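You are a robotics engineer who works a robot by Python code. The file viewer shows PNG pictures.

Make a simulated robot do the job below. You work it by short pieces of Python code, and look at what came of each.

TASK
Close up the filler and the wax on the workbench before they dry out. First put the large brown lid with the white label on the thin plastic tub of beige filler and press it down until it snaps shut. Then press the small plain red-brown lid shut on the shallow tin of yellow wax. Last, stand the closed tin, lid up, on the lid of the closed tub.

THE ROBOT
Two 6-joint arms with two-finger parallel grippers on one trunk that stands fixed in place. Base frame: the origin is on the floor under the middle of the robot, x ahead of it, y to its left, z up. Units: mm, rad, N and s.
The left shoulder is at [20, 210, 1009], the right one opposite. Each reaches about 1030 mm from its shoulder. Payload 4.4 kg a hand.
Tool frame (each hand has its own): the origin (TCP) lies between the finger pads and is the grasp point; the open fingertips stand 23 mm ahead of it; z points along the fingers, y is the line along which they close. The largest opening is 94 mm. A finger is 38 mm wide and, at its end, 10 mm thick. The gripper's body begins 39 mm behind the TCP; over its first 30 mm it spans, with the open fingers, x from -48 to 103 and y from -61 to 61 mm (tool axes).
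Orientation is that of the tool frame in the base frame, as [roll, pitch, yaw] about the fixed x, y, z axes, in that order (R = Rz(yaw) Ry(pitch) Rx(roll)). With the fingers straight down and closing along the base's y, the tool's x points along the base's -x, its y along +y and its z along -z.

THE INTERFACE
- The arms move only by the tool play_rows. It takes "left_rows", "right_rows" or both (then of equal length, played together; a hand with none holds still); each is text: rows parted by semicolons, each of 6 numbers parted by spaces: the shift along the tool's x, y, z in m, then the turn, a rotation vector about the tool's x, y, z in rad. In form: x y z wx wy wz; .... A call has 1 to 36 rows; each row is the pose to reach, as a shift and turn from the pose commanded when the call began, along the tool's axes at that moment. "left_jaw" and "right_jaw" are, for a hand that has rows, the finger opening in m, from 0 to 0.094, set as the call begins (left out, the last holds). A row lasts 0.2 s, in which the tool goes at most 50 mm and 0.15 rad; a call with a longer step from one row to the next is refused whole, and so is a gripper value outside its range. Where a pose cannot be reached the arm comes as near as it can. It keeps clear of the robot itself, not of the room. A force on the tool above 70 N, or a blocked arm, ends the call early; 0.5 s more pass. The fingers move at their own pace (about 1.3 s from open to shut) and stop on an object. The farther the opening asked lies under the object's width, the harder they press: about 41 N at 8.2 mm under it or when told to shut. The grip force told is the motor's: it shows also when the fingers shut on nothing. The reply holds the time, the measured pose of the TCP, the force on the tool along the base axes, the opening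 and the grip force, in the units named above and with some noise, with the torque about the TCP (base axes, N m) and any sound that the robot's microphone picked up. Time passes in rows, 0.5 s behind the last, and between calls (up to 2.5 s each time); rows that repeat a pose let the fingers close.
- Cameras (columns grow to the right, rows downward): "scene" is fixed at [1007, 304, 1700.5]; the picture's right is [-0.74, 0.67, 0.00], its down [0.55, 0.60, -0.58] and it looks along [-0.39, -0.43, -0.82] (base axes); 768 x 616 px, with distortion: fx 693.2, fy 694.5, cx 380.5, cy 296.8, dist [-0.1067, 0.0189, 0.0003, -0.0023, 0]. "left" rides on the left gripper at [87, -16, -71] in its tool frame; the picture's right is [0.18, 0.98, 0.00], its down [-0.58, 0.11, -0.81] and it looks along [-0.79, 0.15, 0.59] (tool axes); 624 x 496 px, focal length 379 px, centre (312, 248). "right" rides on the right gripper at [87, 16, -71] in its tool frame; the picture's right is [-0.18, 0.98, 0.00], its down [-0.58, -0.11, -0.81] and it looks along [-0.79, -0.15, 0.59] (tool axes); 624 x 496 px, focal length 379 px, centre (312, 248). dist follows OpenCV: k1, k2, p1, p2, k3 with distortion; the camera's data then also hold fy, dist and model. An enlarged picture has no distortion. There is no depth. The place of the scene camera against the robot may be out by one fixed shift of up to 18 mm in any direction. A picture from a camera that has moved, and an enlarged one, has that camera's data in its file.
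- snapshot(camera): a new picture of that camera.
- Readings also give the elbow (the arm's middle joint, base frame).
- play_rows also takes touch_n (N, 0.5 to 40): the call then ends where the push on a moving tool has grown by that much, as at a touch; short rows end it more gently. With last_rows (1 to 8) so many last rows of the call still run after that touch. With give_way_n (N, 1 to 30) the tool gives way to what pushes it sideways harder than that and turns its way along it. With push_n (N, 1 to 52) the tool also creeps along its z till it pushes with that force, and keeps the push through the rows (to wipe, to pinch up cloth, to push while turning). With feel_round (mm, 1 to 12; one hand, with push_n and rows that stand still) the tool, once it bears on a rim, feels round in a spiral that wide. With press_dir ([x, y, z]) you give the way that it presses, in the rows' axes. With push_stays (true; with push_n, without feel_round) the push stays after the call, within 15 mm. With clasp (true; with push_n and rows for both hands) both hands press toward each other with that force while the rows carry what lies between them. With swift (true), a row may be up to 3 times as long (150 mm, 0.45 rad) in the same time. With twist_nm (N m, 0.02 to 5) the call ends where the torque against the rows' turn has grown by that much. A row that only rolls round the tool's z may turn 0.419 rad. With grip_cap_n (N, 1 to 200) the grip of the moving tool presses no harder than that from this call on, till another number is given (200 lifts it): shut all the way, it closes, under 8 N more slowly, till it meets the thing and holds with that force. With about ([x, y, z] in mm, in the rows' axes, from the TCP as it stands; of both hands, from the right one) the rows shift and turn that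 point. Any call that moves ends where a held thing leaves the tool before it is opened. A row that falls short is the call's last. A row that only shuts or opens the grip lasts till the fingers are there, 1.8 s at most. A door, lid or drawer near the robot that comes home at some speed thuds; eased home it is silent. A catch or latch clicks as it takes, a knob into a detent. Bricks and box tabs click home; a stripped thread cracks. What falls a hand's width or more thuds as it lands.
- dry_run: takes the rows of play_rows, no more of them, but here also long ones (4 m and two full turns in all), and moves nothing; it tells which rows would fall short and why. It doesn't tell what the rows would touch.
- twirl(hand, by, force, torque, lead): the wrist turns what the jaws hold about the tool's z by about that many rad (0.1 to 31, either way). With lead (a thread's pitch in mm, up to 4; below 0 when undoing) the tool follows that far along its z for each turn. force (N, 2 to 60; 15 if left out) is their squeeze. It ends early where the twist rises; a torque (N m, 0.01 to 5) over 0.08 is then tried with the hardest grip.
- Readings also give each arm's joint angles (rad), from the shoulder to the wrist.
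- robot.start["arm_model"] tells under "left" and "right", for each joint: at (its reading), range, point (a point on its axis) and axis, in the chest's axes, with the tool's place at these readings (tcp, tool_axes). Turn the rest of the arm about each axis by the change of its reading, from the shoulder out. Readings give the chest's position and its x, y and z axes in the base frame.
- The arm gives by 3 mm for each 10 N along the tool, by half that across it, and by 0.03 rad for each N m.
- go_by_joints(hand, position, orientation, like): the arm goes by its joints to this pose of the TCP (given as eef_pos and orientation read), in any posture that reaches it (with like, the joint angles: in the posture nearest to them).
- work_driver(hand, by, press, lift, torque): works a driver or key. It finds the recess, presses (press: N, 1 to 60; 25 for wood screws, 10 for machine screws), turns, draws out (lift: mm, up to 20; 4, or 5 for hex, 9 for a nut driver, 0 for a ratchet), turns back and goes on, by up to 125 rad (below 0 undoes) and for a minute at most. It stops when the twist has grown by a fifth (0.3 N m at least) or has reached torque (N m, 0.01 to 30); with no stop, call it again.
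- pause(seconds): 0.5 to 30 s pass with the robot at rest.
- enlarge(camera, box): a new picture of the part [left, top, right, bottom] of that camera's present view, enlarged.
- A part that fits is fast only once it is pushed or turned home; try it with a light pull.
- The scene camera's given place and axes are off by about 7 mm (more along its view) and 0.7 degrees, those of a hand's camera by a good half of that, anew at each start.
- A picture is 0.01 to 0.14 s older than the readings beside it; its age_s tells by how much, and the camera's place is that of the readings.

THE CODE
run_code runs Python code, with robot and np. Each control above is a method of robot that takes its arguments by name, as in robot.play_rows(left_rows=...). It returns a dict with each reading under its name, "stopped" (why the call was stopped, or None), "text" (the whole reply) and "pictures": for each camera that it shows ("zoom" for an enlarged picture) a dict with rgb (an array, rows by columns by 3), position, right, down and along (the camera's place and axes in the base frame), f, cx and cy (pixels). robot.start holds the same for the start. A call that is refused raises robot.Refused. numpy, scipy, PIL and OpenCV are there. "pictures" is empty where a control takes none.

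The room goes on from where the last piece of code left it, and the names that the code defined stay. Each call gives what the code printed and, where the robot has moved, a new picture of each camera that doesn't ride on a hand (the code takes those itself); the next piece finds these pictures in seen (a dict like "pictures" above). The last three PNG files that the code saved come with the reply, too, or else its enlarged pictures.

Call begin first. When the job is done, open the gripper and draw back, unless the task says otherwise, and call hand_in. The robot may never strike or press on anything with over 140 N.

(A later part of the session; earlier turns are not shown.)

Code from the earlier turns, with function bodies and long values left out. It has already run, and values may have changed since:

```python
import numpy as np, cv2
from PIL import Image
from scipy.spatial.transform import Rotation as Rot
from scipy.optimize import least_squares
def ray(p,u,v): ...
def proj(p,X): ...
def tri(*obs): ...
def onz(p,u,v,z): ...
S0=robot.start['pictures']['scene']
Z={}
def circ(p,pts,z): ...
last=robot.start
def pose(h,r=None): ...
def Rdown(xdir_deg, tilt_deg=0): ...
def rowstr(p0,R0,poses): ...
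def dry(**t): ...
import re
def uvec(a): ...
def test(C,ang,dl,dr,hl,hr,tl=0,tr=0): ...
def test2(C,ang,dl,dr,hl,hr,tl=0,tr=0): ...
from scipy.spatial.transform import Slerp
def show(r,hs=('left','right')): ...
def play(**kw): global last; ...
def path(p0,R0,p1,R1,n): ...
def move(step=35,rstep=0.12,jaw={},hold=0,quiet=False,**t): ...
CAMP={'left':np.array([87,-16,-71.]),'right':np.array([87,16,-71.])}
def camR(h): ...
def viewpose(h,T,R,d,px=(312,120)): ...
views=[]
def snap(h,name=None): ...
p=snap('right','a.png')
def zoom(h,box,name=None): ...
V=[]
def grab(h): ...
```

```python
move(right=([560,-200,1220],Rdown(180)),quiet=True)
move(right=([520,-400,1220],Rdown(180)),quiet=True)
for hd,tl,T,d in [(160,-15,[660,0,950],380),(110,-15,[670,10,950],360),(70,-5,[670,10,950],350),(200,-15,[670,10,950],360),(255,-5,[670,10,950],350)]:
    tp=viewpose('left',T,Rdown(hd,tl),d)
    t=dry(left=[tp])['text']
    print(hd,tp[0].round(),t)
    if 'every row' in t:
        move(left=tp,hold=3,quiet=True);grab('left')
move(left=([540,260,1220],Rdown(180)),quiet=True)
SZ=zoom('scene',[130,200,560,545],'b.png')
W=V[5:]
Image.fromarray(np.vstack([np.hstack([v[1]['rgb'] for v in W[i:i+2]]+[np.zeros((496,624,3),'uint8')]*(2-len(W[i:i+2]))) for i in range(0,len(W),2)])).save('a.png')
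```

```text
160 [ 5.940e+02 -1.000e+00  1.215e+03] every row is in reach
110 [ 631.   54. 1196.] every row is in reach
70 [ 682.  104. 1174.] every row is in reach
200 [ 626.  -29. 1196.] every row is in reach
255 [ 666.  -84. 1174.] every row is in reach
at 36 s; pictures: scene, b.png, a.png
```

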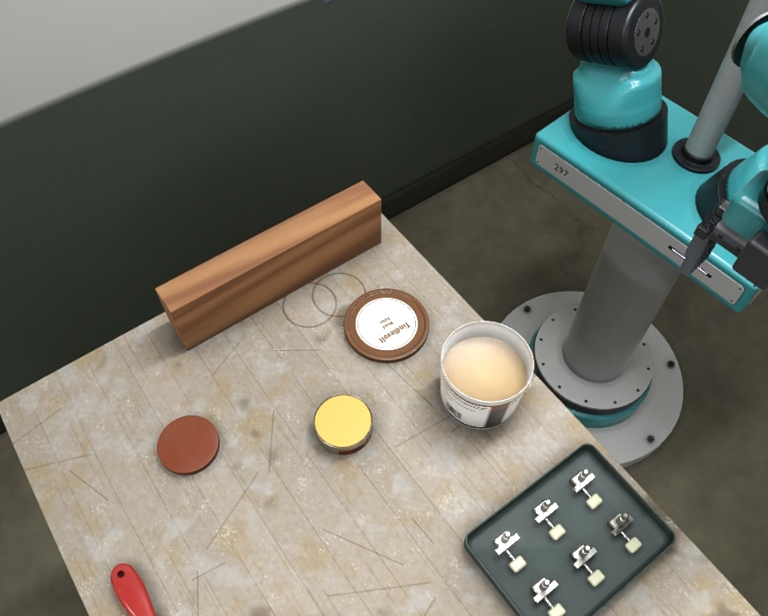

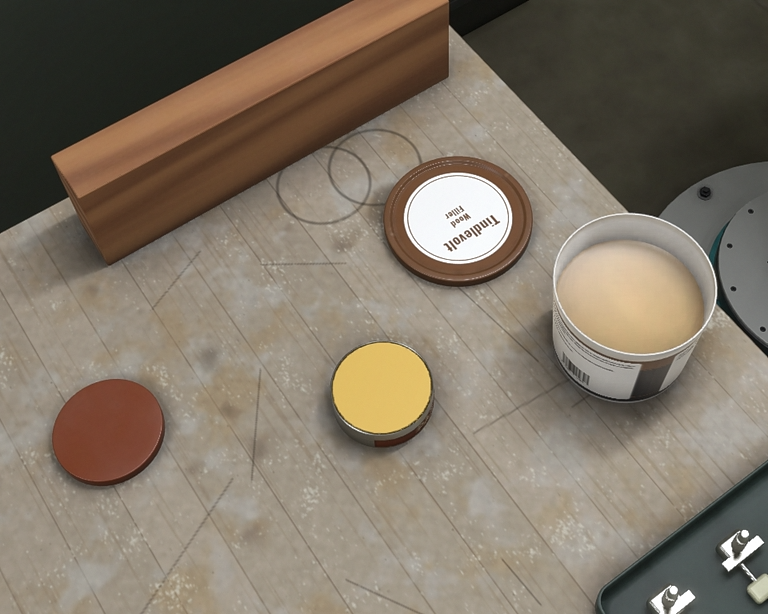

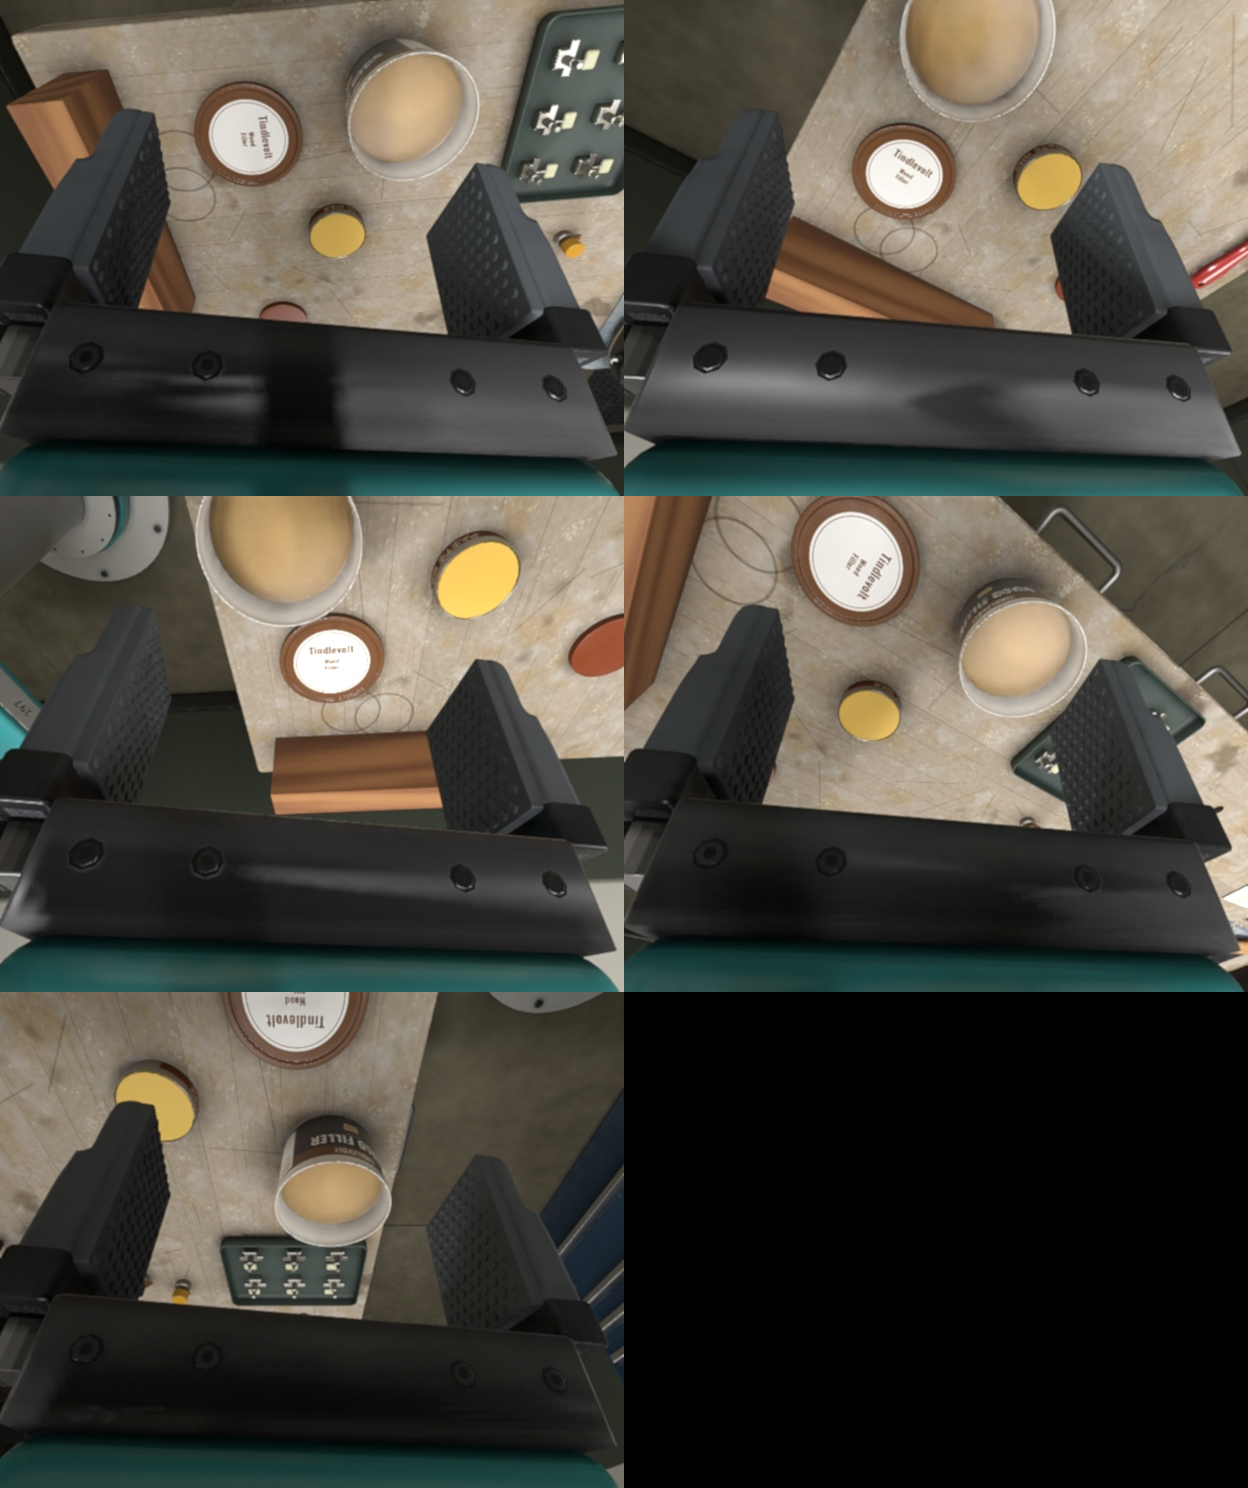

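```python
from scipy.ndimage import gaussian_filter
X0,X1,Y0,Y1,SC=540,1000,-210,260,2
gx,gy=np.meshgrid(np.arange(X0,X1,1/SC),np.arange(Y0,Y1,1/SC))
def rect(p,z=910):
    P=np.stack([gx.ravel(),gy.ravel(),np.full(gx.size,z)],1)
    uv=proj(p,P).astype('float32').reshape(*gx.shape,2)
    g=cv2.cvtColor(p['rgb'],cv2.COLOR_RGB2GRAY).astype('float32')
    im=cv2.remap(g,uv[...,0]-.5,uv[...,1]-.5,cv2.INTER_CUBIC,borderValue=0)
    im=np.log(np.clip(im,5,None))
    return (gaussian_filter(im,1.2)-gaussian_filter(im,7)).astype('float32')
ref=rect(SZ)
def free(x,y):
    for cx,cy,r in[(658,-70,85),(641,86,90),(600,55,85),(797,4,62),(954,-103,60)]:
        if np.hypot(x-cx,y-cy)<r: return False
    return y>-175-(x-562)*.11 and x>543+(y+70)*.125+18 and not(y>190 and x<810)
pts=[(x,y) for x in range(570,980,20) for y in range(-180,230,20) if free(x,y)]
obs=[];hw=28;sw=20
for vi,(h,p,z) in enumerate(V):
    im=rect(z);n=0
    for pi,(x,y) in enumerate(pts):
        c,r=int((x-X0)*SC),int((y-Y0)*SC)
        if min(c,r)<hw+sw: continue
        T=ref[r-hw:r+hw+1,c-hw:c+hw+1];S=im[r-hw-sw:r+hw+sw+1,c-hw-sw:c+hw+sw+1]
        if S.shape!=(2*(hw+sw)+1,)*2 or T.std()<1e-3 or S.std()<1e-3: continue
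        m=cv2.matchTemplate(S,T,cv2.TM_CCOEFF_NORMED);j,i=np.unravel_index(m.argmax(),m.shape)
        if m.max()<.72 or min(i,j)==0 or max(i,j)==2*sw: continue
        dx=.5*(m[j,i-1]-m[j,i+1])/(m[j,i-1]-2*m[j,i]+m[j,i+1]);dy=.5*(m[j-1,i]-m[j+1,i])/(m[j-1,i]-2*m[j,i]+m[j+1,i])
        q=np.array([x+(i+dx-sw)/SC,y+(j+dy-sw)/SC,910])
        obs.append((vi,pi,proj(z,q)[0],q[:2]-[x,y]));n+=1
    print(vi,h,n,np.median([o[3] for o in obs if o[0]==vi],0).round(1) if n else None)
def Rc(p): return np.stack([p['right'],p['down'],p['along']],1)
def corr(p,q):
    R=Rc(p);U,_,Vt=np.linalg.svd(R);R=U@Vt;R2=R@Rot.from_rotvec(q[3:6]*1e-3).as_matrix()
    o=dict(p);o['position']=np.array(p['position'])+R@q[:3];o['right'],o['down'],o['along']=R2.T;return o
def onzv(p,uv,z):
    d=np.c_[(uv[:,0]-p['cx'])/p['f'],(uv[:,1]-p['cy'])/p['f'],np.ones(len(uv))]@Rc(p).T
    return p['position']+d*((z-p['position'][2])/d[:,2])[:,None]
suv=proj(SZ,np.array([(x,y,910) for x,y in pts],float))
G=[(np.array([o[1] for o in obs if o[0]==vi]),np.array([o[2] for o in obs if o[0]==vi])) for vi in range(len(V))]
def res(q):
    Q={'left':q[0:6],'right':q[6:12],'scene':q[12:18]};zt=910+q[18]
    P=onzv(corr(SZ,Q['scene']),suv,zt);out=[]
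    for vi,(h,p,z) in enumerate(V):
        pi,uv=G[vi]
        if len(pi)==0: continue
        e=q[19+6*vi:25+6*vi]
        out.append((onzv(corr(z,Q[h]+e),uv,zt)-P[pi])[:,:2].ravel()/.3)
    out+=[q[0:3]/4,q[3:6]/7,q[6:9]/4,q[9:12]/7,q[12:15]/10,q[15:18]/12,(q[19:].reshape(-1,6)/[.25,.25,.25,.8,.8,.8]).ravel()]
    return np.concatenate(out)
sol=least_squares(res,np.zeros(19+6*len(V)),loss='soft_l1')
q=sol.x;CAL={'left':q[0:6],'right':q[6:12],'scene':q[12:18]};ZT=910+q[18]
print({k:v.round(2) for k,v in CAL.items()},ZT,np.median(np.abs(sol.fun))*.3)
print(q[19:].reshape(-1,6).round(2))
print(np.sqrt(np.diag(np.linalg.inv(sol.jac.T@sol.jac)))[:19].round(2))
```

```text
0 right 4 [-7.6  7.3]
1 right 1 [ 3.  -2.6]
2 right 0 None
3 right 2 [ 3.4 -4. ]
4 right 0 None
5 left 0 None
6 left 2 [0.9 5.3]
7 left 2 [0.2 3.1]
8 left 1 [-6.1  8.8]
9 left 0 None
{'left': array([-0.03,  4.04, -0.39, -3.69, -2.54, 14.86]), 'right': array([ 2.09,  5.01, 14.93, -2.99,  1.64, -7.03]), 'scene': array([ 3.6 , 21.78, 45.41, 27.43,  2.62,  2.16])} 929.1640073003732 0.060073279178689994
[[-2.400e-01  2.000e-01  2.000e-02 -1.230e+00 -1.594e+01 -2.000e-01]
 [ 1.600e-01  4.000e-02  2.000e-02 -1.700e-01  7.900e-01  7.000e-02]
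 [-0.000e+00 -0.000e+00  0.000e+00 -0.000e+00 -0.000e+00  0.000e+00]
 [ 5.000e-02 -2.600e-01 -2.000e-02  1.206e+01  2.700e-01  6.000e-02]
 [-0.000e+00 -0.000e+00 -0.000e+00 -0.000e+00 -0.000e+00 -0.000e+00]
 [ 0.000e+00 -0.000e+00 -0.000e+00  0.000e+00 -0.000e+00 -0.000e+00]
 [ 4.000e-02  1.000e-02  1.000e-02 -5.000e-02  1.900e-01  0.000e+00]
 [ 1.000e-02  6.000e-02 -0.000e+00 -3.100e-01  4.000e-02 -1.000e-02]
 [-5.000e-02 -6.000e-02 -0.000e+00  3.100e-01 -2.700e-01  9.000e-02]
 [ 0.000e+00  0.000e+00  0.000e+00  0.000e+00  0.000e+00  0.000e+00]]
[ 3.08  4.83  3.88  7.66  6.09 11.56  2.87  4.23  7.8   6.7   5.97  7.68
  7.24 15.15 21.47 13.54  8.25  8.11 11.12]
at 36 s; pictures: none, as the robot has not moved
```

```python
def rectc(p,z=910):
    P=np.stack([gx.ravel(),gy.ravel(),np.full(gx.size,z)],1)
    uv=proj(p,P).astype('float32').reshape(*gx.shape,2)
    return cv2.remap(p['rgb'],uv[...,0]-.5,uv[...,1]-.5,cv2.INTER_CUBIC)[:720,:720]
Image.fromarray(np.vstack([np.hstack([rectc(SZ),rectc(V[0][2])]),np.hstack([rectc(V[4][2]),rectc(V[5][2])])])).save('a.png')
print({k:v for k,v in V[0][2].items() if k!='rgb'})
```

```text
{'position': array([ 528.5,   -4.3, 1305.3]), 'right': array([-0.1685,  0.9845, -0.0485]), 'down': array([0.7625, 0.1614, 0.6266]), 'along': array([ 0.6246,  0.0687, -0.7779]), 'f': 626.9, 'cx': 307.0, 'cy': 410.0, 'age_s': 0.026, 'hand': 'right', 'tcp': (array([ 594.5,    1.5, 1213.8]), array([[-9.07536892e-01, -3.41720196e-01, -2.44139504e-01],
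       [-3.29830165e-01,  9.39801564e-01, -8.93592851e-02],
       [ 2.59978561e-01, -5.72274800e-04, -9.65614219e-01]]))}
at 36 s; pictures: a.png
```

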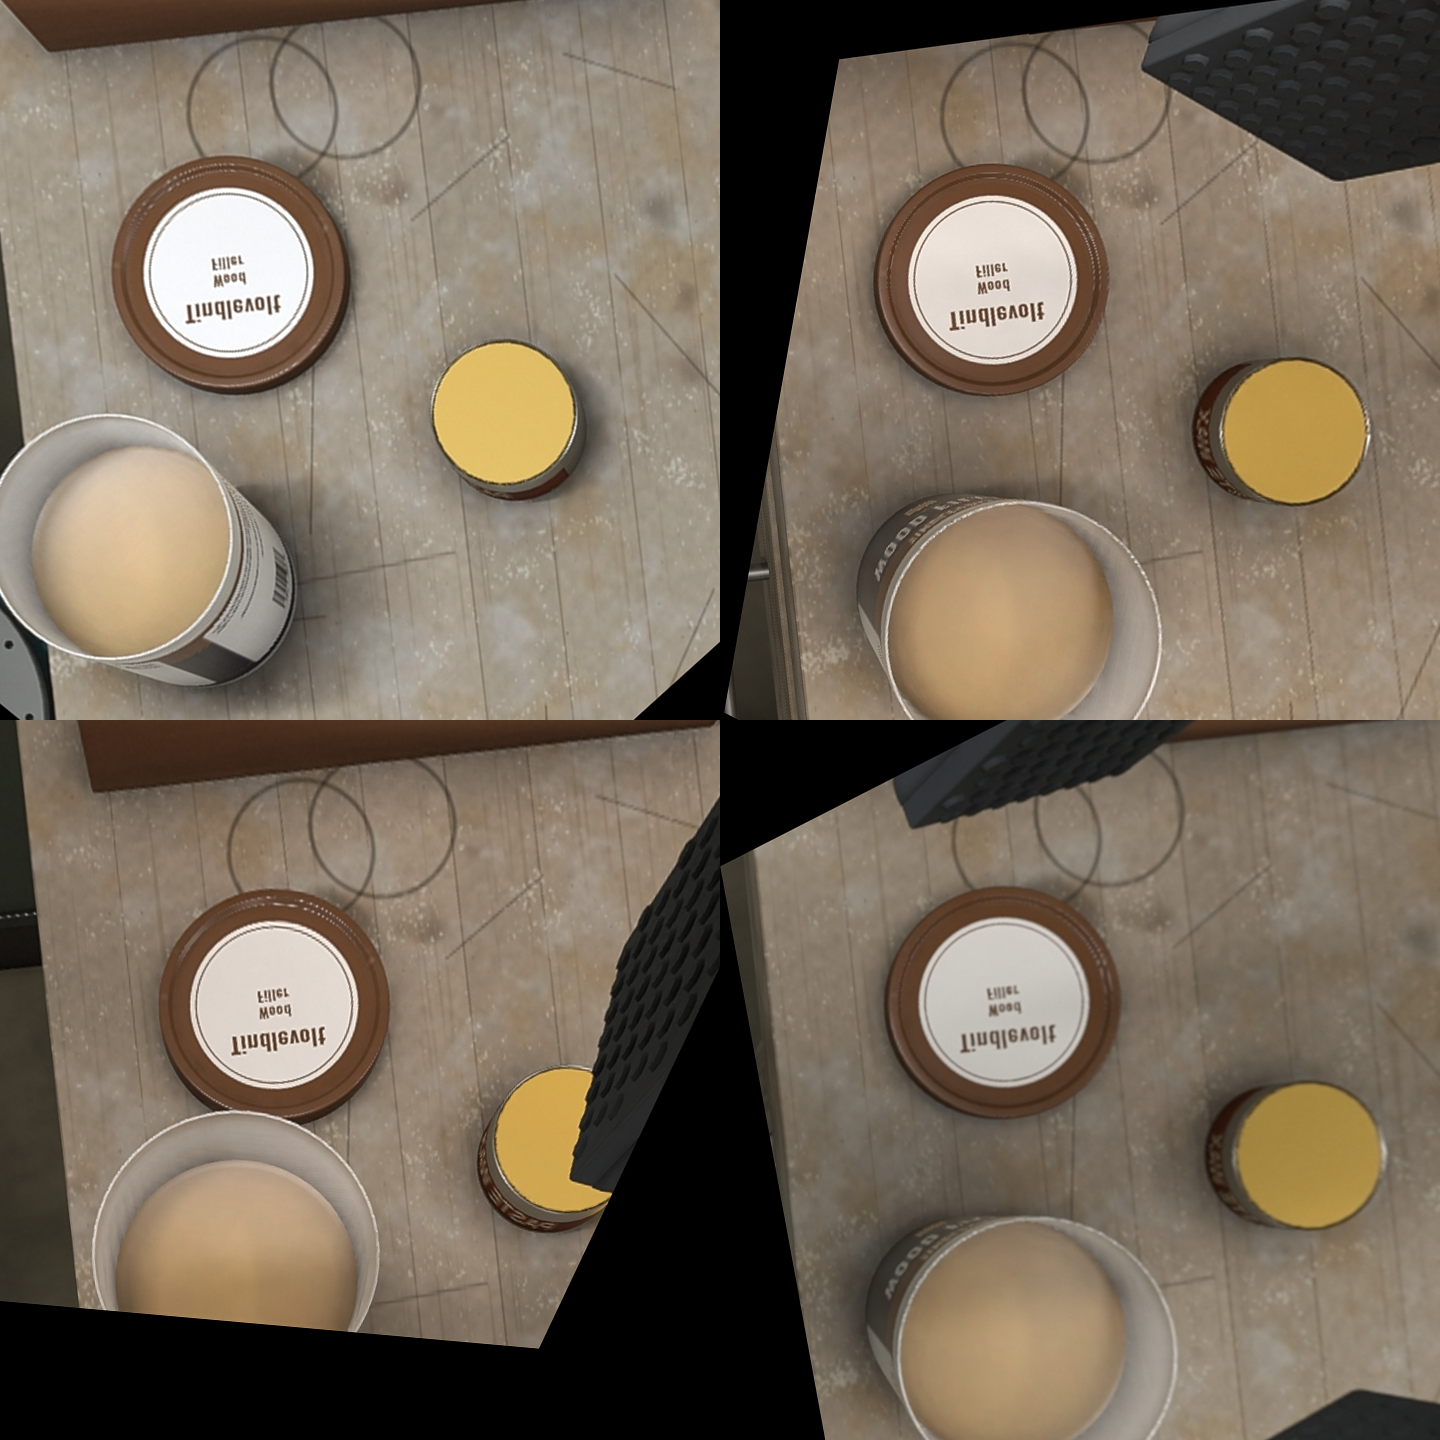

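```python
CAL={'left':np.zeros(6),'right':np.zeros(6),'scene':np.r_[Rc(SZ).T@[18,5,0],0,0,0]};ZT=910
q=np.r_[CAL['left'],CAL['right'],CAL['scene'],0,np.zeros(6*len(V))]
for it in range(3):
    sw=[30,12,8][it];SZc=corr(SZ,CAL['scene']);ref=rect(SZc,ZT)
    pts=[(x,y) for x in range(580,980,16) for y in range(-180,230,16) if free(x-18,y-5)]
    obs=[]
    for vi,(h,p,z) in enumerate(V):
        zc=corr(z,CAL[h]);im=rect(zc,ZT)
        for pi,(x,y) in enumerate(pts):
            c,r=int((x-X0)*SC),int((y-Y0)*SC)
            if min(c,r)<hw+sw: continue
            T=ref[r-hw:r+hw+1,c-hw:c+hw+1];S=im[r-hw-sw:r+hw+sw+1,c-hw-sw:c+hw+sw+1]
            if S.shape!=(2*(hw+sw)+1,)*2 or T.std()<1e-3 or S.std()<1e-3: continue
            m=cv2.matchTemplate(S,T,cv2.TM_CCOEFF_NORMED);j,i=np.unravel_index(m.argmax(),m.shape)
            if m.max()<.75 or min(i,j)==0 or max(i,j)==2*sw: continue
            dx=.5*(m[j,i-1]-m[j,i+1])/(m[j,i-1]-2*m[j,i]+m[j,i+1]);dy=.5*(m[j-1,i]-m[j+1,i])/(m[j-1,i]-2*m[j,i]+m[j+1,i])
            w=np.array([x+(i+dx-sw)/SC,y+(j+dy-sw)/SC,ZT])
            obs.append((vi,pi,proj(zc,w)[0],w[:2]-[x,y]))
    suv=proj(SZc,np.array([(x,y,ZT) for x,y in pts],float))
    G=[(np.array([o[1] for o in obs if o[0]==vi]),np.array([o[2] for o in obs if o[0]==vi])) for vi in range(len(V))]
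    print([len(g[0]) for g in G])
    sol=least_squares(res,q,loss='soft_l1')
    q=sol.x;CAL={'left':q[0:6],'right':q[6:12],'scene':q[12:18]};ZT=910+q[18]
    print({k:v.round(2) for k,v in CAL.items()},ZT,np.median(np.abs(sol.fun))*.3)
np.set_printoptions(suppress=True)
print(q[19:].reshape(-1,6).round(2))
print(np.sqrt(np.diag(np.linalg.inv(sol.jac.T@sol.jac)))[:19].round(2))
```

```text
[154, 80, 56, 167, 103, 162, 130, 77, 128, 67]
{'left': array([ 2.2900e+00, -6.7910e+01,  2.8555e+02,  8.0000e-02, -3.0000e-01,
        2.2000e-01]), 'right': array([-1.2000e+00, -6.6830e+01,  2.8387e+02,  1.5000e-01, -4.0000e-02,
        3.0000e-01]), 'scene': array([ 5.2500e+01,  2.9740e+01,  8.0722e+02, -4.9000e-01, -9.9000e-01,
       -1.6400e+00])} 1022.361013690969 0.005188256010626446
[0, 0, 0, 0, 0, 0, 0, 0, 0, 0]
{'left': array([ 0., -0.,  0.,  0., -0.,  0.]), 'right': array([-0., -0.,  0.,  0., -0.,  0.]), 'scene': array([ 0.,  0.,  0., -0., -0., -0.])} 1022.361013690969 2.261865275389987e-93
[0, 0, 0, 0, 0, 0, 0, 1, 0, 0]
{'left': array([ 0.05, -0.06, -0.  ,  0.08,  0.06, -0.02]), 'right': array([-0., -0., -0.,  0.,  0.,  0.]), 'scene': array([ 0.1 , -0.48, -0.02,  0.6 ,  0.12,  0.06])} 1019.1152099783969 2.0611216870506858e-18
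[[ 0.  0. -0. -0.  0. -0.]
 [-0. -0. -0.  0.  0. -0.]
 [ 0.  0. -0.  0.  0.  0.]
 [ 0. -0. -0. -0. -0.  0.]
 [ 0.  0.  0. -0. -0. -0.]
 [-0.  0.  0.  0.  0. -0.]
 [-0.  0.  0.  0. -0.  0.]
 [ 0. -0. -0.  0.  0. -0.]
 [ 0.  0.  0. -0. -0. -0.]
 [ 0.  0.  0.  0.  0.  0.]]
[ 3.95  3.91  4.    6.92  6.96  7.    4.    4.    4.    7.    7.    7.
  9.92  7.7  10.    8.95 11.89 11.97 18.4 ]
at 36 s; pictures: none, as the robot has not moved
```

```python
def res(q):
    Q={'left':q[0:6],'right':q[6:12],'scene':q[12:18]};zt=910+q[18]
    P=onzv(corr(SZ,Q['scene']),suv,zt);out=[]
    for vi,(h,p,z) in enumerate(V):
        pi,uv=G[vi]
        if len(pi)==0: continue
        e=q[19+6*vi:25+6*vi]
        out.append((proj(corr(z,Q[h]+e),P[pi])-uv).ravel()/.6)
    out+=[q[0:3]/4,q[3:6]/7,q[6:9]/4,q[9:12]/7,q[12:15]/14,q[15:18]/12,(q[19:].reshape(-1,6)/[.25,.25,.25,.8,.8,.8]).ravel()]
    return np.concatenate(out)
CAL={'left':np.zeros(6),'right':np.zeros(6),'scene':np.r_[Rc(SZ).T@[18,5,0],0,0,0]};ZT=910
q=np.r_[CAL['left'],CAL['right'],CAL['scene'],0,np.zeros(6*len(V))]
for it in range(3):
    sw=[30,12,8][it];SZc=corr(SZ,CAL['scene']);ref=rect(SZc,ZT)
    obs=[]
    for vi,(h,p,z) in enumerate(V):
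        zc=corr(z,CAL[h]);im=rect(zc,ZT)
        for pi,(x,y) in enumerate(pts):
            c,r=int((x-X0)*SC),int((y-Y0)*SC)
            if min(c,r)<hw+sw: continue
            T=ref[r-hw:r+hw+1,c-hw:c+hw+1];S=im[r-hw-sw:r+hw+sw+1,c-hw-sw:c+hw+sw+1]
            if S.shape!=(2*(hw+sw)+1,)*2 or T.std()<1e-3 or S.std()<1e-3: continue
            m=cv2.matchTemplate(S,T,cv2.TM_CCOEFF_NORMED);j,i=np.unravel_index(m.argmax(),m.shape)
            if m.max()<.78 or min(i,j)==0 or max(i,j)==2*sw: continue
            dx=.5*(m[j,i-1]-m[j,i+1])/(m[j,i-1]-2*m[j,i]+m[j,i+1]);dy=.5*(m[j-1,i]-m[j+1,i])/(m[j-1,i]-2*m[j,i]+m[j+1,i])
            w=np.array([x+(i+dx-sw)/SC,y+(j+dy-sw)/SC,ZT])
            obs.append((vi,pi,proj(zc,w)[0],w[:2]-[x,y]))
    if it>0: obs=[o for o in obs if np.linalg.norm(o[3])<2]
    suv=proj(SZc,np.array([(x,y,ZT) for x,y in pts],float))
    G=[(np.array([o[1] for o in obs if o[0]==vi]),np.array([o[2] for o in obs if o[0]==vi])) for vi in range(len(V))]
    print([len(g[0]) for g in G])
    sol=least_squares(res,q,loss='soft_l1',f_scale=2)
    q=sol.x;CAL={'left':q[0:6],'right':q[6:12],'scene':q[12:18]};ZT=910+q[18]
    print({k:v.round(2) for k,v in CAL.items()},ZT,np.median(np.abs(sol.fun))*.6)
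print(q[19:].reshape(-1,6).round(2))
print(np.sqrt(np.diag(np.linalg.inv(sol.jac.T@sol.jac)))[:19].round(2))
```

```text
[151, 79, 56, 166, 103, 162, 130, 76, 126, 64]
{'left': array([  1.25,  -5.87,   9.44,   0.72, -11.35,   3.21]), 'right': array([-1.01, -3.98, 10.73, -3.85, -0.67,  1.85]), 'scene': array([-10.46,   7.23,  17.63,  -8.39,  -2.2 ,  -1.47])} 903.6418331851875 0.1498476547205172
[98, 58, 38, 88, 5, 20, 113, 65, 102, 44]
{'left': array([ 0.25, -1.94,  1.79,  5.83, -6.68, -1.54]), 'right': array([-0.76, -0.89,  3.63, -0.71,  1.64, -3.93]), 'scene': array([-9.96,  8.78, -2.14, -7.22, -5.36, -6.29])} 900.4911690547531 0.06502009347622106
[140, 59, 41, 147, 49, 105, 121, 71, 107, 46]
{'left': array([ 0.56, -1.38,  0.28,  5.98, -8.12, -0.51]), 'right': array([-0.77, -0.31,  1.85, -0.63,  0.81, -2.39]), 'scene': array([-11.56,   8.18,  -6.12,  -7.38,  -3.91,  -5.09])} 900.2604736534871 0.05386914189633675
[[-0.03 -0.34 -0.51  1.17 -0.38  0.35]
 [ 0.1   0.15  0.86 -0.33  1.   -0.45]
 [-0.06  0.09  0.04 -0.38 -0.56  0.07]
 [-0.08 -0.32 -0.03  1.3   0.1  -0.8 ]
 [ 0.07  0.41 -0.08 -2.09 -0.04  0.8 ]
 [-0.17 -0.31  0.22  1.92 -0.65 -0.38]
 [-0.04  0.14 -0.05 -0.73  0.22 -0.66]
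 [ 0.34 -0.05  0.03  0.36  1.23  0.6 ]
 [ 0.02  0.21  0.   -0.85  0.01  0.53]
 [-0.11 -0.01 -0.2  -0.09 -0.77 -0.09]]
[0.63 1.1  2.02 0.82 2.6  2.86 0.63 1.1  1.99 0.87 2.59 2.85 1.85 1.03
 5.54 0.61 2.21 3.1  2.03]
at 36 s; pictures: none, as the robot has not moved
```

```python
from scipy.ndimage import map_coordinates, gaussian_filter1d
def cc(p): return corr(p,CAL[p.get('hand','scene')])
VC=[corr(z,CAL[h]+q[19+6*i:25+6*i]) for i,(h,p,z) in enumerate(V)]
for k in Z: Z[k]['hand']='scene'
ZC={k:cc(v) for k,v in Z.items()}
print('lid',circ(ZC['lid'],[(116,310),(385,86),(660,310),(390,541),(200,150),(580,160)],909))
print('lidlabel',circ(ZC['lid'],[(189,310),(385,146),(586,310),(390,479)],908))
print('tub',circ(ZC['tub'],[(143,215),(360,30),(618,255),(400,443)],989))
print('tub bottom',circ(ZC['tub'],[(350,580),(180,495),(480,530),(250,555)],900))
print('tin',circ(ZC['tin'],[(160,280),(390,68),(609,265),(385,484)],921))
print('tin bottom',circ(ZC['tin'],[(380,536),(200,440),(560,465),(280,512)],900))
print('red',circ(ZC['red'],[(918-768,330),(1190-768,80),(1387-768,260),(1120-768,514)],908))
def edgepts(p,c,w,kind,chan=None,thr=8,angs=None):
    img=p['rgb'].astype(float);g=img.mean(2) if chan is None else img@np.array(chan,float)
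    out=[];s=np.arange(-w,w+.01,.1)
    for a in (np.arange(0,360,4) if angs is None else angs):
        P=np.array(c[:3])+np.outer(c[3]+s,uvec(a));uv=proj(p,P)-.5
        if uv.min()<2 or uv[:,0].max()>g.shape[1]-3 or uv[:,1].max()>g.shape[0]-3: continue
        pr=map_coordinates(g,[uv[:,1],uv[:,0]],order=1)
        if kind=='ridge': f=gaussian_filter1d(pr,3,mode='nearest')-gaussian_filter1d(pr,10,mode='nearest')
        elif kind=='fall': f=-gaussian_filter1d(pr,3,order=1,mode='nearest')*10
        elif kind=='rise': f=gaussian_filter1d(pr,3,order=1,mode='nearest')*10
        i=f.argmax()
        if f[i]>thr and 2<i<len(s)-3: out.append(uv[i]+.5)
    return np.array(out)
def fitc(ps,c,kind,ws=(5,2.5,1.5),fixz=False,**k):
    c=np.array(c,float)
    for w in ws:
        E=[(p,edgepts(p,c,w,kind,**k)) for p in ps];E=[e for e in E if len(e[1])>8]
        z0=c[2]
        def f(c): return np.concatenate([np.linalg.norm(onzv(p,uv,c[2])[:,:2]-c[:2],axis=1)-c[3] for p,uv in E]+[[(c[2]-z0)*(100 if fixz else 0)]])
        c=least_squares(f,c,loss='cauchy',f_scale=.3).x
    per=[]
    for p,uv in E:
        P=onzv(p,uv,c[2])[:,:2]
        per.append((len(uv),*(least_squares(lambda d:np.linalg.norm(P-c[:2]-d,axis=1)-c[3],[0,0],loss='cauchy',f_scale=.3).x.round(1).tolist())))
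    print(kind,c.round(2),per);return c
lab=fitc(VC+[ZC['lid']],[672,-67,908,42],'fall',thr=40)
tub=fitc(VC+[ZC['tub']],[655,88,989,54],'ridge',thr=5,ws=(6,4,2.5,1.5))
wax=fitc(VC+[ZC['tin']],[811,7,920,34],'fall',chan=[1,0,-1],thr=30)
```

```text
lid (array([676.9, -71.3,  57.4]), np.float64(0.71))
lidlabel (array([676.6, -71.4,  42.1]), np.float64(0.08))
tub (array([657.6,  84.8,  55.1]), np.float64(0.01))
tub bottom (array([658. ,  85.1,  47.8]), np.float64(0.02))
tin (array([816.6,   4.2,  36.1]), np.float64(0.09))
tin bottom (array([815.7,   4. ,  37.1]), np.float64(0.11))
red (array([ 976.1, -103.7,   37.8]), np.float64(0.1))
fall [676.62 -71.41 907.91  42.29] [(90, 0.1, 0.1), (57, -0.2, -0.2), (41, 0.1, -0.1), (90, 0.0, 0.0), (90, -0.0, 0.0), (90, 0.0, 0.0), (90, -0.0, 0.0), (90, -0.1, -0.0), (90, -0.0, -0.0), (46, -0.0, 0.1), (90, 0.0, -0.0)]
ridge [657.95  85.15 989.65  54.46] [(85, 0.2, 0.2), (90, -0.0, -0.0), (90, -0.1, -0.0), (63, 0.2, 0.0), (58, -0.1, -0.0), (90, 0.1, 0.1), (58, 0.0, 0.0), (63, -0.3, -0.1), (90, -0.1, -0.1), (90, -0.0, -0.1), (90, 0.1, 0.0)]
fall [817.01   4.62 922.1   34.54] [(85, 0.0, 0.0), (90, 0.0, -0.1), (56, 0.1, 0.0), (90, 0.1, -0.0), (58, -0.1, 0.0), (16, -0.2, 0.0), (84, -0.0, 0.0), (63, -0.1, -0.0), (40, -0.0, 0.0), (52, -0.0, 0.0), (90, 0.0, 0.0)]
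at 36 s; pictures: none, as the robot has not moved
```

```python
SC0=cc(dict(S0,hand='scene'))
print('edge',[onz(SC0,u,v,900).round() for u,v in[(385,216),(535,378),(757,612)]])
print('block',[onz(SC0,u,v,z).round() for u,v,z in[(187,349,900),(381,241,900),(156,289,997),(363,181,997),(381,198,997),(171,314,997)]])
def scan(C,ang,hl,hr,tl=0,tr=0,d0=140,n=18,ds=4,bias=0):
    u=uvec(ang);C=np.array(C,float)
    RL=Rdown(hl,tl);RR=Rdown(hr,tr)
    L=[(np.array([640,260,1130.]),Rdown((180+hl)/2)),(C+(d0+40)*u+[0,60,60],RL)]+[(C+(d0-ds*i+bias)*u,RL) for i in range(n)]
    Rr=[(np.array([560,-260,1130.]),Rdown((180+hr)/2)),(C-(d0+40)*u+[0,-60,60],RR)]+[(C-(d0-ds*i-bias)*u,RR) for i in range(n)]
    t=dry(left=L,right=Rr)['text']
    out=[]
    for l in t.split('\n'):
        m=re.match(r'(\w+) hand would fall short: row ([\d, ]+)\((.*?);',l)
        if m: out.append((m[1],[2*(d0-ds*(int(k)-3)) if int(k)>2 else 'r'+k.strip() for k in m[2].split(',')],m[3]))
    return out or t
for C in ([677,-71,925],[658,85,1015]):
  for ang in (10,25,45,90,135,155,170):
    print(C,ang,scan(C,ang,ang,ang+180))
```

```text
edge [array([ 544., -222.,  900.]), array([585., 118., 900.]), array([621., 487., 900.])]
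block [array([ 902., -224.,  900.]), array([ 582., -189.,  900.]), array([ 898., -261.,  997.]), array([ 581., -228.,  997.]), array([ 584., -186.,  997.]), array([ 904., -215.,  997.])]
[677, -71, 925] 10 [('left', ['r2', 280], 'row 2: the arm is stretched'), ('right', [280], 'row 3: the arm would meet the other arm')]
[677, -71, 925] 25 every row is in reach
[677, -71, 925] 45 every row is in reach
[677, -71, 925] 90 every row is in reach
[677, -71, 925] 135 every row is in reach
[677, -71, 925] 155 every row is in reach
[677, -71, 925] 170 [('left', [280, 272, 264], 'row 3: the arm would meet the other arm')]
[658, 85, 1015] 10 [('left', [280, 272], 'row 3: the arm would meet the other arm'), ('right', [280, 272], 'row 3: the arm would meet the other arm')]
[658, 85, 1015] 25 [('left', [184], 'row 15: the arm would meet the other arm')]
[658, 85, 1015] 45 every row is in reach
[658, 85, 1015] 90 every row is in reach
[658, 85, 1015] 135 every row is in reach
[658, 85, 1015] 155 [('right', ['r2'], 'row 2: the arm is stretched')]
[658, 85, 1015] 170 [('left', [280, 272, 264, 256, 248, 240, 232, 224, 216, 208, 200, 192, 184, 176, 168, 160], 'row 3: the arm would meet the other arm'), ('right', ['r2', 280], 'row 2: the arm is stretched')]
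at 36 s; pictures: scene
```

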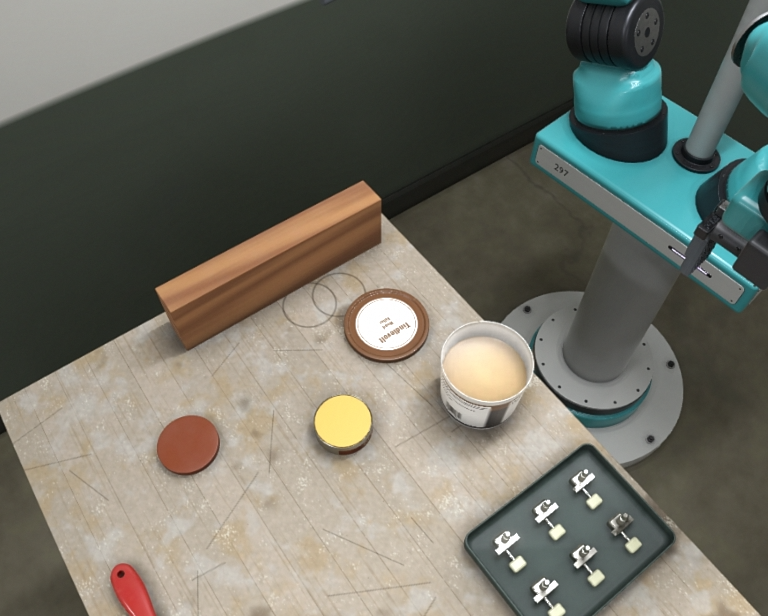

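```python
for C in ([677,-71,925],[658,85,1015]):
  for ang in (30,45,90,150):
    print(C,ang,scan(C,ang,ang,ang+180,d0=110,n=22,ds=3))
ang=35;u=uvec(ang);C=np.array([677,-71,1100.])
move(left=([680,200,1150],Rdown(100)),right=([540,-260,1150],Rdown(200)),jaw=dict(left=50,right=50))
move(left=(C+130*u,Rdown(ang)),right=(C-130*u,Rdown(ang+180)),step=20)
move(left=(C+85*u,Rdown(ang)),right=(C-85*u,Rdown(ang+180)),step=4,hold=2)
print(last['left_joint angles'],last['right_joint angles'])
```

```text
[677, -71, 925] 30 every row is in reach
[677, -71, 925] 45 every row is in reach
[677, -71, 925] 90 every row is in reach
[677, -71, 925] 150 [('left', [166], 'row 12: the arm would meet the other arm')]
[658, 85, 1015] 30 every row is in reach
[658, 85, 1015] 45 every row is in reach
[658, 85, 1015] 90 every row is in reach
[658, 85, 1015] 150 every row is in reach
t 39.3 stopped None
  left [ 677.6  200.3 1151. ] x [-0.174  0.985  0.001] z [-0.004  0.    -1.   ] F [-0.5, -0.3, 0.3] M [-0.01, 0.0, 0.03] gap 50.3 0.1
  right [ 539.4 -259.3 1152.9] x [-0.94  -0.342 -0.004] z [ 0.005 -0.002 -1.   ] F [-0.9, 0.2, 0.3] M [0.0, 0.0, 0.0] gap 50.5 0.2
  TEXT: ["left joints allow a turn about the tool's z of: [1.92, -4.014]", "right joints allow a turn about the tool's z of: [2.793, -2.967]"]
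t 42.2 stopped None
  left [ 782.     2.1 1099.8] x [0.82  0.573 0.   ] z [-0.  0. -1.] F [0.2, 0.2, 0.2] M [0.02, -0.01, -0.02] gap 50.3 0.0
  right [ 570.7 -145.7 1097.4] x [-0.819 -0.573  0.008] z [-0.007 -0.004 -1.   ] F [-0.2, -0.8, -0.4] M [-0.01, 0.0, 0.02] gap 50.5 0.0
  TEXT: ["left joints allow a turn about the tool's z of: [0.873, -5.061]", "right joints allow a turn about the tool's z of: [2.967, -2.967]"]
t 44.4 stopped stopped in row 10 (left hand): the arm was blocked (arm near the other arm); the commanded pose is now the measured one
  left [ 760.9  -12.3 1098.6] x [0.819 0.575 0.   ] z [-0.  0. -1.] F [-1.0, 0.7, -0.6] M [0.0, -0.02, 0.02] gap 50.3 0.0
  right [ 595.1 -128.4 1100.1] x [-0.819 -0.573 -0.003] z [ 0.     0.005 -1.   ] F [0.8, 0.5, 0.7] M [-0.01, 0.02, 0.0] gap 50.5 0.0
  TEXT: ["left joints allow a turn about the tool's z of: [0.873, -4.887]", "right joints allow a turn about the tool's z of: [2.967, -2.967]", 'stops so far: 1', 'stopped in row 10 (left hand): the arm was blocked (arm near the other arm); the commanded pose is now the measured one']
[-0.468, 1.033, 0.0, 0.782, -0.312, 1.492, -2.009] [-0.396, 0.494, 0.0, 1.712, -0.358, 1.1, -0.024]
at 44 s; pictures: scene
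```

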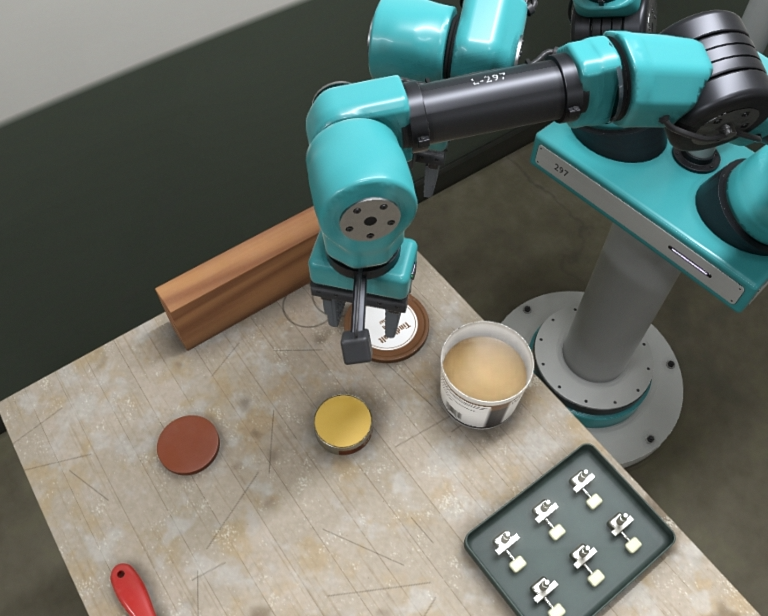

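```python
move(left=([760,120,1120],Rdown(90)),right=([570,-240,1120],Rdown(180)),jaw=dict(left=94,right=94),quiet=True)
move(left=([560,200,1120],Rdown(200)),right=([700,-260,1120],Rdown(100)),quiet=True)
ang=148;u=uvec(ang);RL=Rdown(ang+90);RR=Rdown(ang-90)
C=np.array([676.6,-71.4,1060.])
move(left=(C+150*u,RL),right=(C-150*u,RR),step=20)
r=move(left=(C+108*u,RL),right=(C-108*u,RR),step=4,hold=2)
print(last['left_joint angles'],last['right_joint angles'])
if not r['stopped']:
    Image.fromarray(robot.snapshot(camera='scene')['pictures']['scene']['rgb']).save('a.png')
    C=np.array([658,85,1060.])
    r=move(left=(C+108*u,RL),right=(C-108*u,RR),step=8,hold=2)
```

```text
t 53.0 stopped None
  left [ 549.7    9.4 1058.6] x [-0.531 -0.847 -0.004] z [ 0.008 -0.    -1.   ] F [-0.1, 0.0, -0.3] M [0.01, -0.03, 0.03] gap 93.7 0.1
  right [ 802.8 -151.7 1058.9] x [ 0.524  0.852 -0.004] z [-0.003 -0.003 -1.   ] F [0.5, 1.0, -1.2] M [-0.02, -0.01, -0.01] gap 94.1 0.0
  TEXT: ["left joints allow a turn about the tool's z of: [4.712, -1.047]", "right joints allow a turn about the tool's z of: [0.524, -5.411]", 'stops so far: 1']
t 55.6 stopped None
  left [ 585.7  -15.2 1059.8] x [-0.53  -0.848  0.006] z [-0.007 -0.003 -1.   ] F [-0.3, 0.4, 0.0] M [0.01, -0.02, -0.01] gap 93.7 0.0
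  right [ 767.2 -128.3 1060.6] x [0.53  0.848 0.007] z [ 0.006  0.005 -1.   ] F [0.4, 0.3, -0.4] M [-0.01, 0.01, 0.0] gap 94.1 0.0
  TEXT: ["left joints allow a turn about the tool's z of: [4.712, -1.222]", "right joints allow a turn about the tool's z of: [0.349, -5.411]", 'stops so far: 1']
[-0.576, 0.658, 0.0, 1.667, -0.333, 1.042, 1.791] [-0.291, 0.895, 0.0, 1.045, -0.344, 1.314, 2.529]
t 60.1 stopped None
  left [ 563.6  142.5 1059.8] x [-0.529 -0.849 -0.002] z [-0.     0.003 -1.   ] F [0.2, -0.2, -0.7] M [0.04, 0.03, -0.01] gap 93.7 0.1
  right [ 751.7   29.7 1059.3] x [ 0.533  0.846 -0.003] z [-0.    -0.003 -1.   ] F [0.6, -0.2, 0.1] M [-0.01, -0.03, 0.02] gap 94.1 0.1
  TEXT: ["left joints allow a turn about the tool's z of: [4.538, -1.222]", "right joints allow a turn about the tool's z of: [0.175, -5.585]", 'stops so far: 1']
at 60 s; pictures: scene, a.png
```

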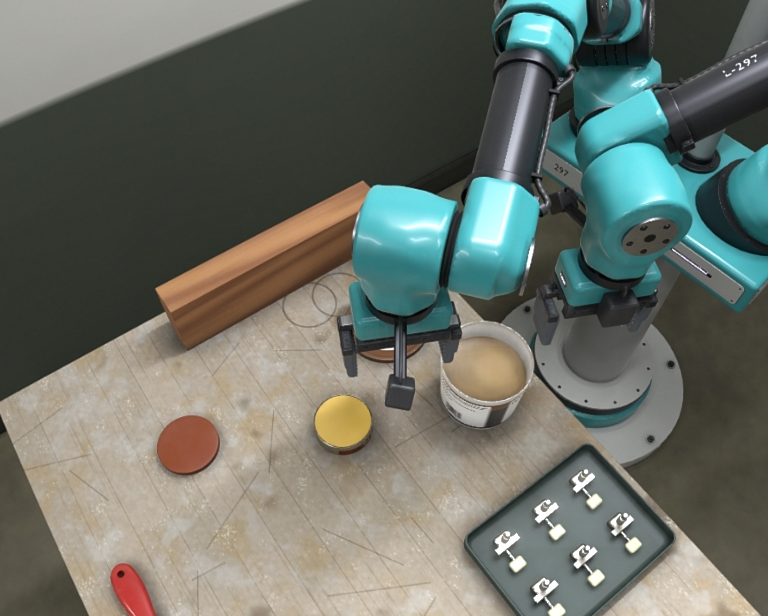

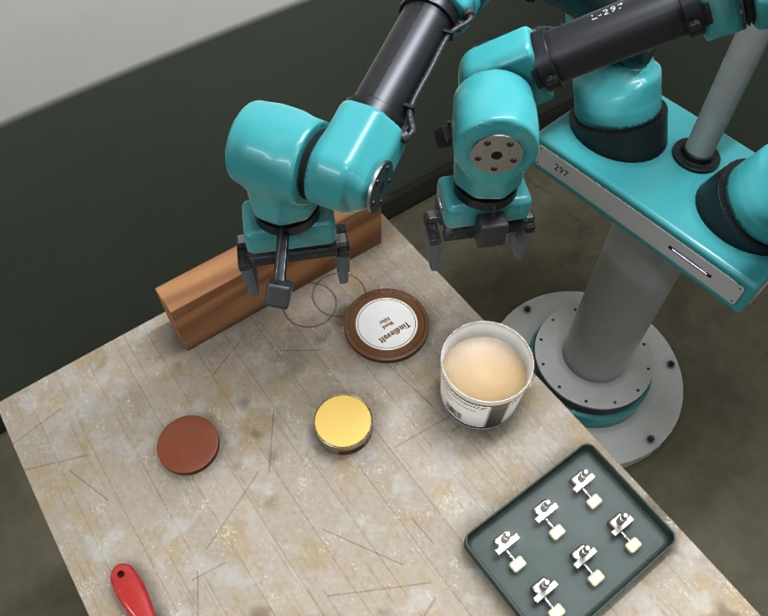

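```python
cmd={h:pose(h) for h in('left','right')}
def mv(step=35,rstep=0.12,jaw={},hold=0,quiet=False,n=1,**t):
    kw={k:t.pop(k) for k in list(t) if k not in('left','right')}
    st={}
    for h,(p,R) in t.items():
        p0,R0=cmd[h];R=R0 if R is None else R;p=np.array(p,float);st[h]=(p0,R0,p,R)
        n=max(n,int(np.ceil(np.linalg.norm(p-p0)/step)),int(np.ceil(Rot.from_matrix(R0.T@R).magnitude()/rstep)))
    assert n+hold<=36,n
    for h,(p0,R0,p,R) in st.items():
        kw[h+'_rows']=rowstr(p0,R0,path(p0,R0,p,R,n)+[(p,R)]*hold)
        if h in jaw: kw[h+'_jaw']=jaw[h]/1000
    r=play(**kw)
    for h,(p0,R0,p,R) in st.items():
        cmd[h]=pose(h) if (r['stopped'] or 'push_n' in kw) else (p,R)
    if not quiet or r['stopped']: rep(r,list(t))
    return r
def rep(r,hs=('left','right')):
    print('t',r['clock'],'stopped',r['stopped'])
    for h in hs:
        p,R=pose(h,r);e=p-cmd[h][0];er=Rot.from_matrix(R@cmd[h][1].T).as_rotvec()*1e3
        print(' ',h,p,'err',e.round(1),er.round(0),'F',r[h+'_contact_force'],'M',r[h+'_moment'],'gap',r[h+'_finger_gap'],r[h+'_finger_force'])
    ex=[l for l in r['text'].split('\n') if not re.match(r'(clock|left_|right_|chest|left joints|right joints|stops so|stopped in)',l)]
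    if ex: print('  TEXT:',ex)
def wait(s=1,hs=('left','right'),quiet=False):
    global last
    last=robot.pause(seconds=s)
    if not quiet: rep(last,hs)
    return last
wait(1)
LC=np.array([676.6,-71.4,0]);ez=np.array([0,0,1.])
mv(left=(LC+122*u+1060*ez,RL),right=(LC-122*u+1060*ez,RR),step=12,hold=2)
mv(left=(LC+122*u+1000*ez,RL),right=(LC-122*u+1000*ez,RR),step=12,hold=2)
mv(left=(LC+122*u+948*ez,RL),right=(LC-122*u+948*ez,RR),step=5,touch_n=4)
wait(1);wait(2)
zoom('scene',[200,150,600,470],'a.png');snap('right','b.png');snap('left','c.png');
```

```text
t 61.1 stopped None
  left [ 563.6  142.2 1059.9] err [ 0.  -0.3  0.1] [1. 2. 0.] F [0.5, -0.6, -0.2] M [-0.01, -0.02, 0.0] gap 93.7 0.0
  right [ 751.8   29.4 1059.3] err [ 0.1 -0.3  0. ] [-1.  1. -0.] F [-0.3, 1.2, 0.7] M [0.02, 0.0, -0.01] gap 94.1 0.0
t 64.6 stopped None
  left [ 575.6   -7.1 1062.3] err [ 2.5 -0.4  2.3] [4. 2. 1.] F [0.2, -0.5, 0.0] M [-0.01, 0.01, 0.03] gap 93.7 0.1
  right [ 780.3 -139.1 1059.1] err [ 0.2 -3.  -0.9] [-4.  1. -3.] F [-1.2, 0.4, 0.0] M [0.0, 0.0, -0.02] gap 94.1 0.0
t 66.1 stopped None
  left [ 574.2   -5.7 1000.9] err [1.1 1.  0.9] [4. 2. 1.] F [0.5, 0.0, 0.3] M [-0.01, -0.04, 0.01] gap 93.7 0.0
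  right [ 778.3 -138.6  998.8] err [-1.8 -2.5 -1.2] [-4.  2. -3.] F [-0.6, 0.3, 0.3] M [-0.01, 0.04, 0.02] gap 94.1 0.0
t 68.8 stopped None
  left [575.6  -7.6 949.1] err [ 2.5 -0.9  1.1] [4. 2. 1.] F [-0.1, -0.5, 0.0] M [0.0, 0.02, -0.01] gap 93.7 0.1
  right [ 779.1 -137.8  947.3] err [-1.  -1.7 -0.7] [-4.  2. -3.] F [0.6, 0.3, 0.2] M [-0.01, 0.0, 0.03] gap 94.1 0.1
t 69.8 stopped None
  left [575.7  -7.5 949.3] err [ 2.6 -0.8  1.3] [4. 2. 1.] F [0.1, 0.0, 0.7] M [-0.02, 0.04, -0.01] gap 93.7 0.0
  right [ 779.  -137.8  947.4] err [-1.1 -1.7 -0.6] [-2.  2. -1.] F [-0.1, 0.0, -0.1] M [0.01, 0.02, 0.03] gap 94.1 0.1
t 71.8 stopped None
  left [575.7  -7.5 949.3] err [ 2.6 -0.8  1.3] [4. 2. 1.] F [-0.7, 0.2, 0.2] M [0.0, -0.03, 0.0] gap 93.7 0.1
  right [ 779.  -137.8  947.4] err [-1.1 -1.7 -0.6] [-2.  2. -1.] F [0.1, -0.5, -0.5] M [-0.01, -0.02, -0.01] gap 94.1 0.1
at 72 s; pictures: scene, a.png, b.png, c.png
```

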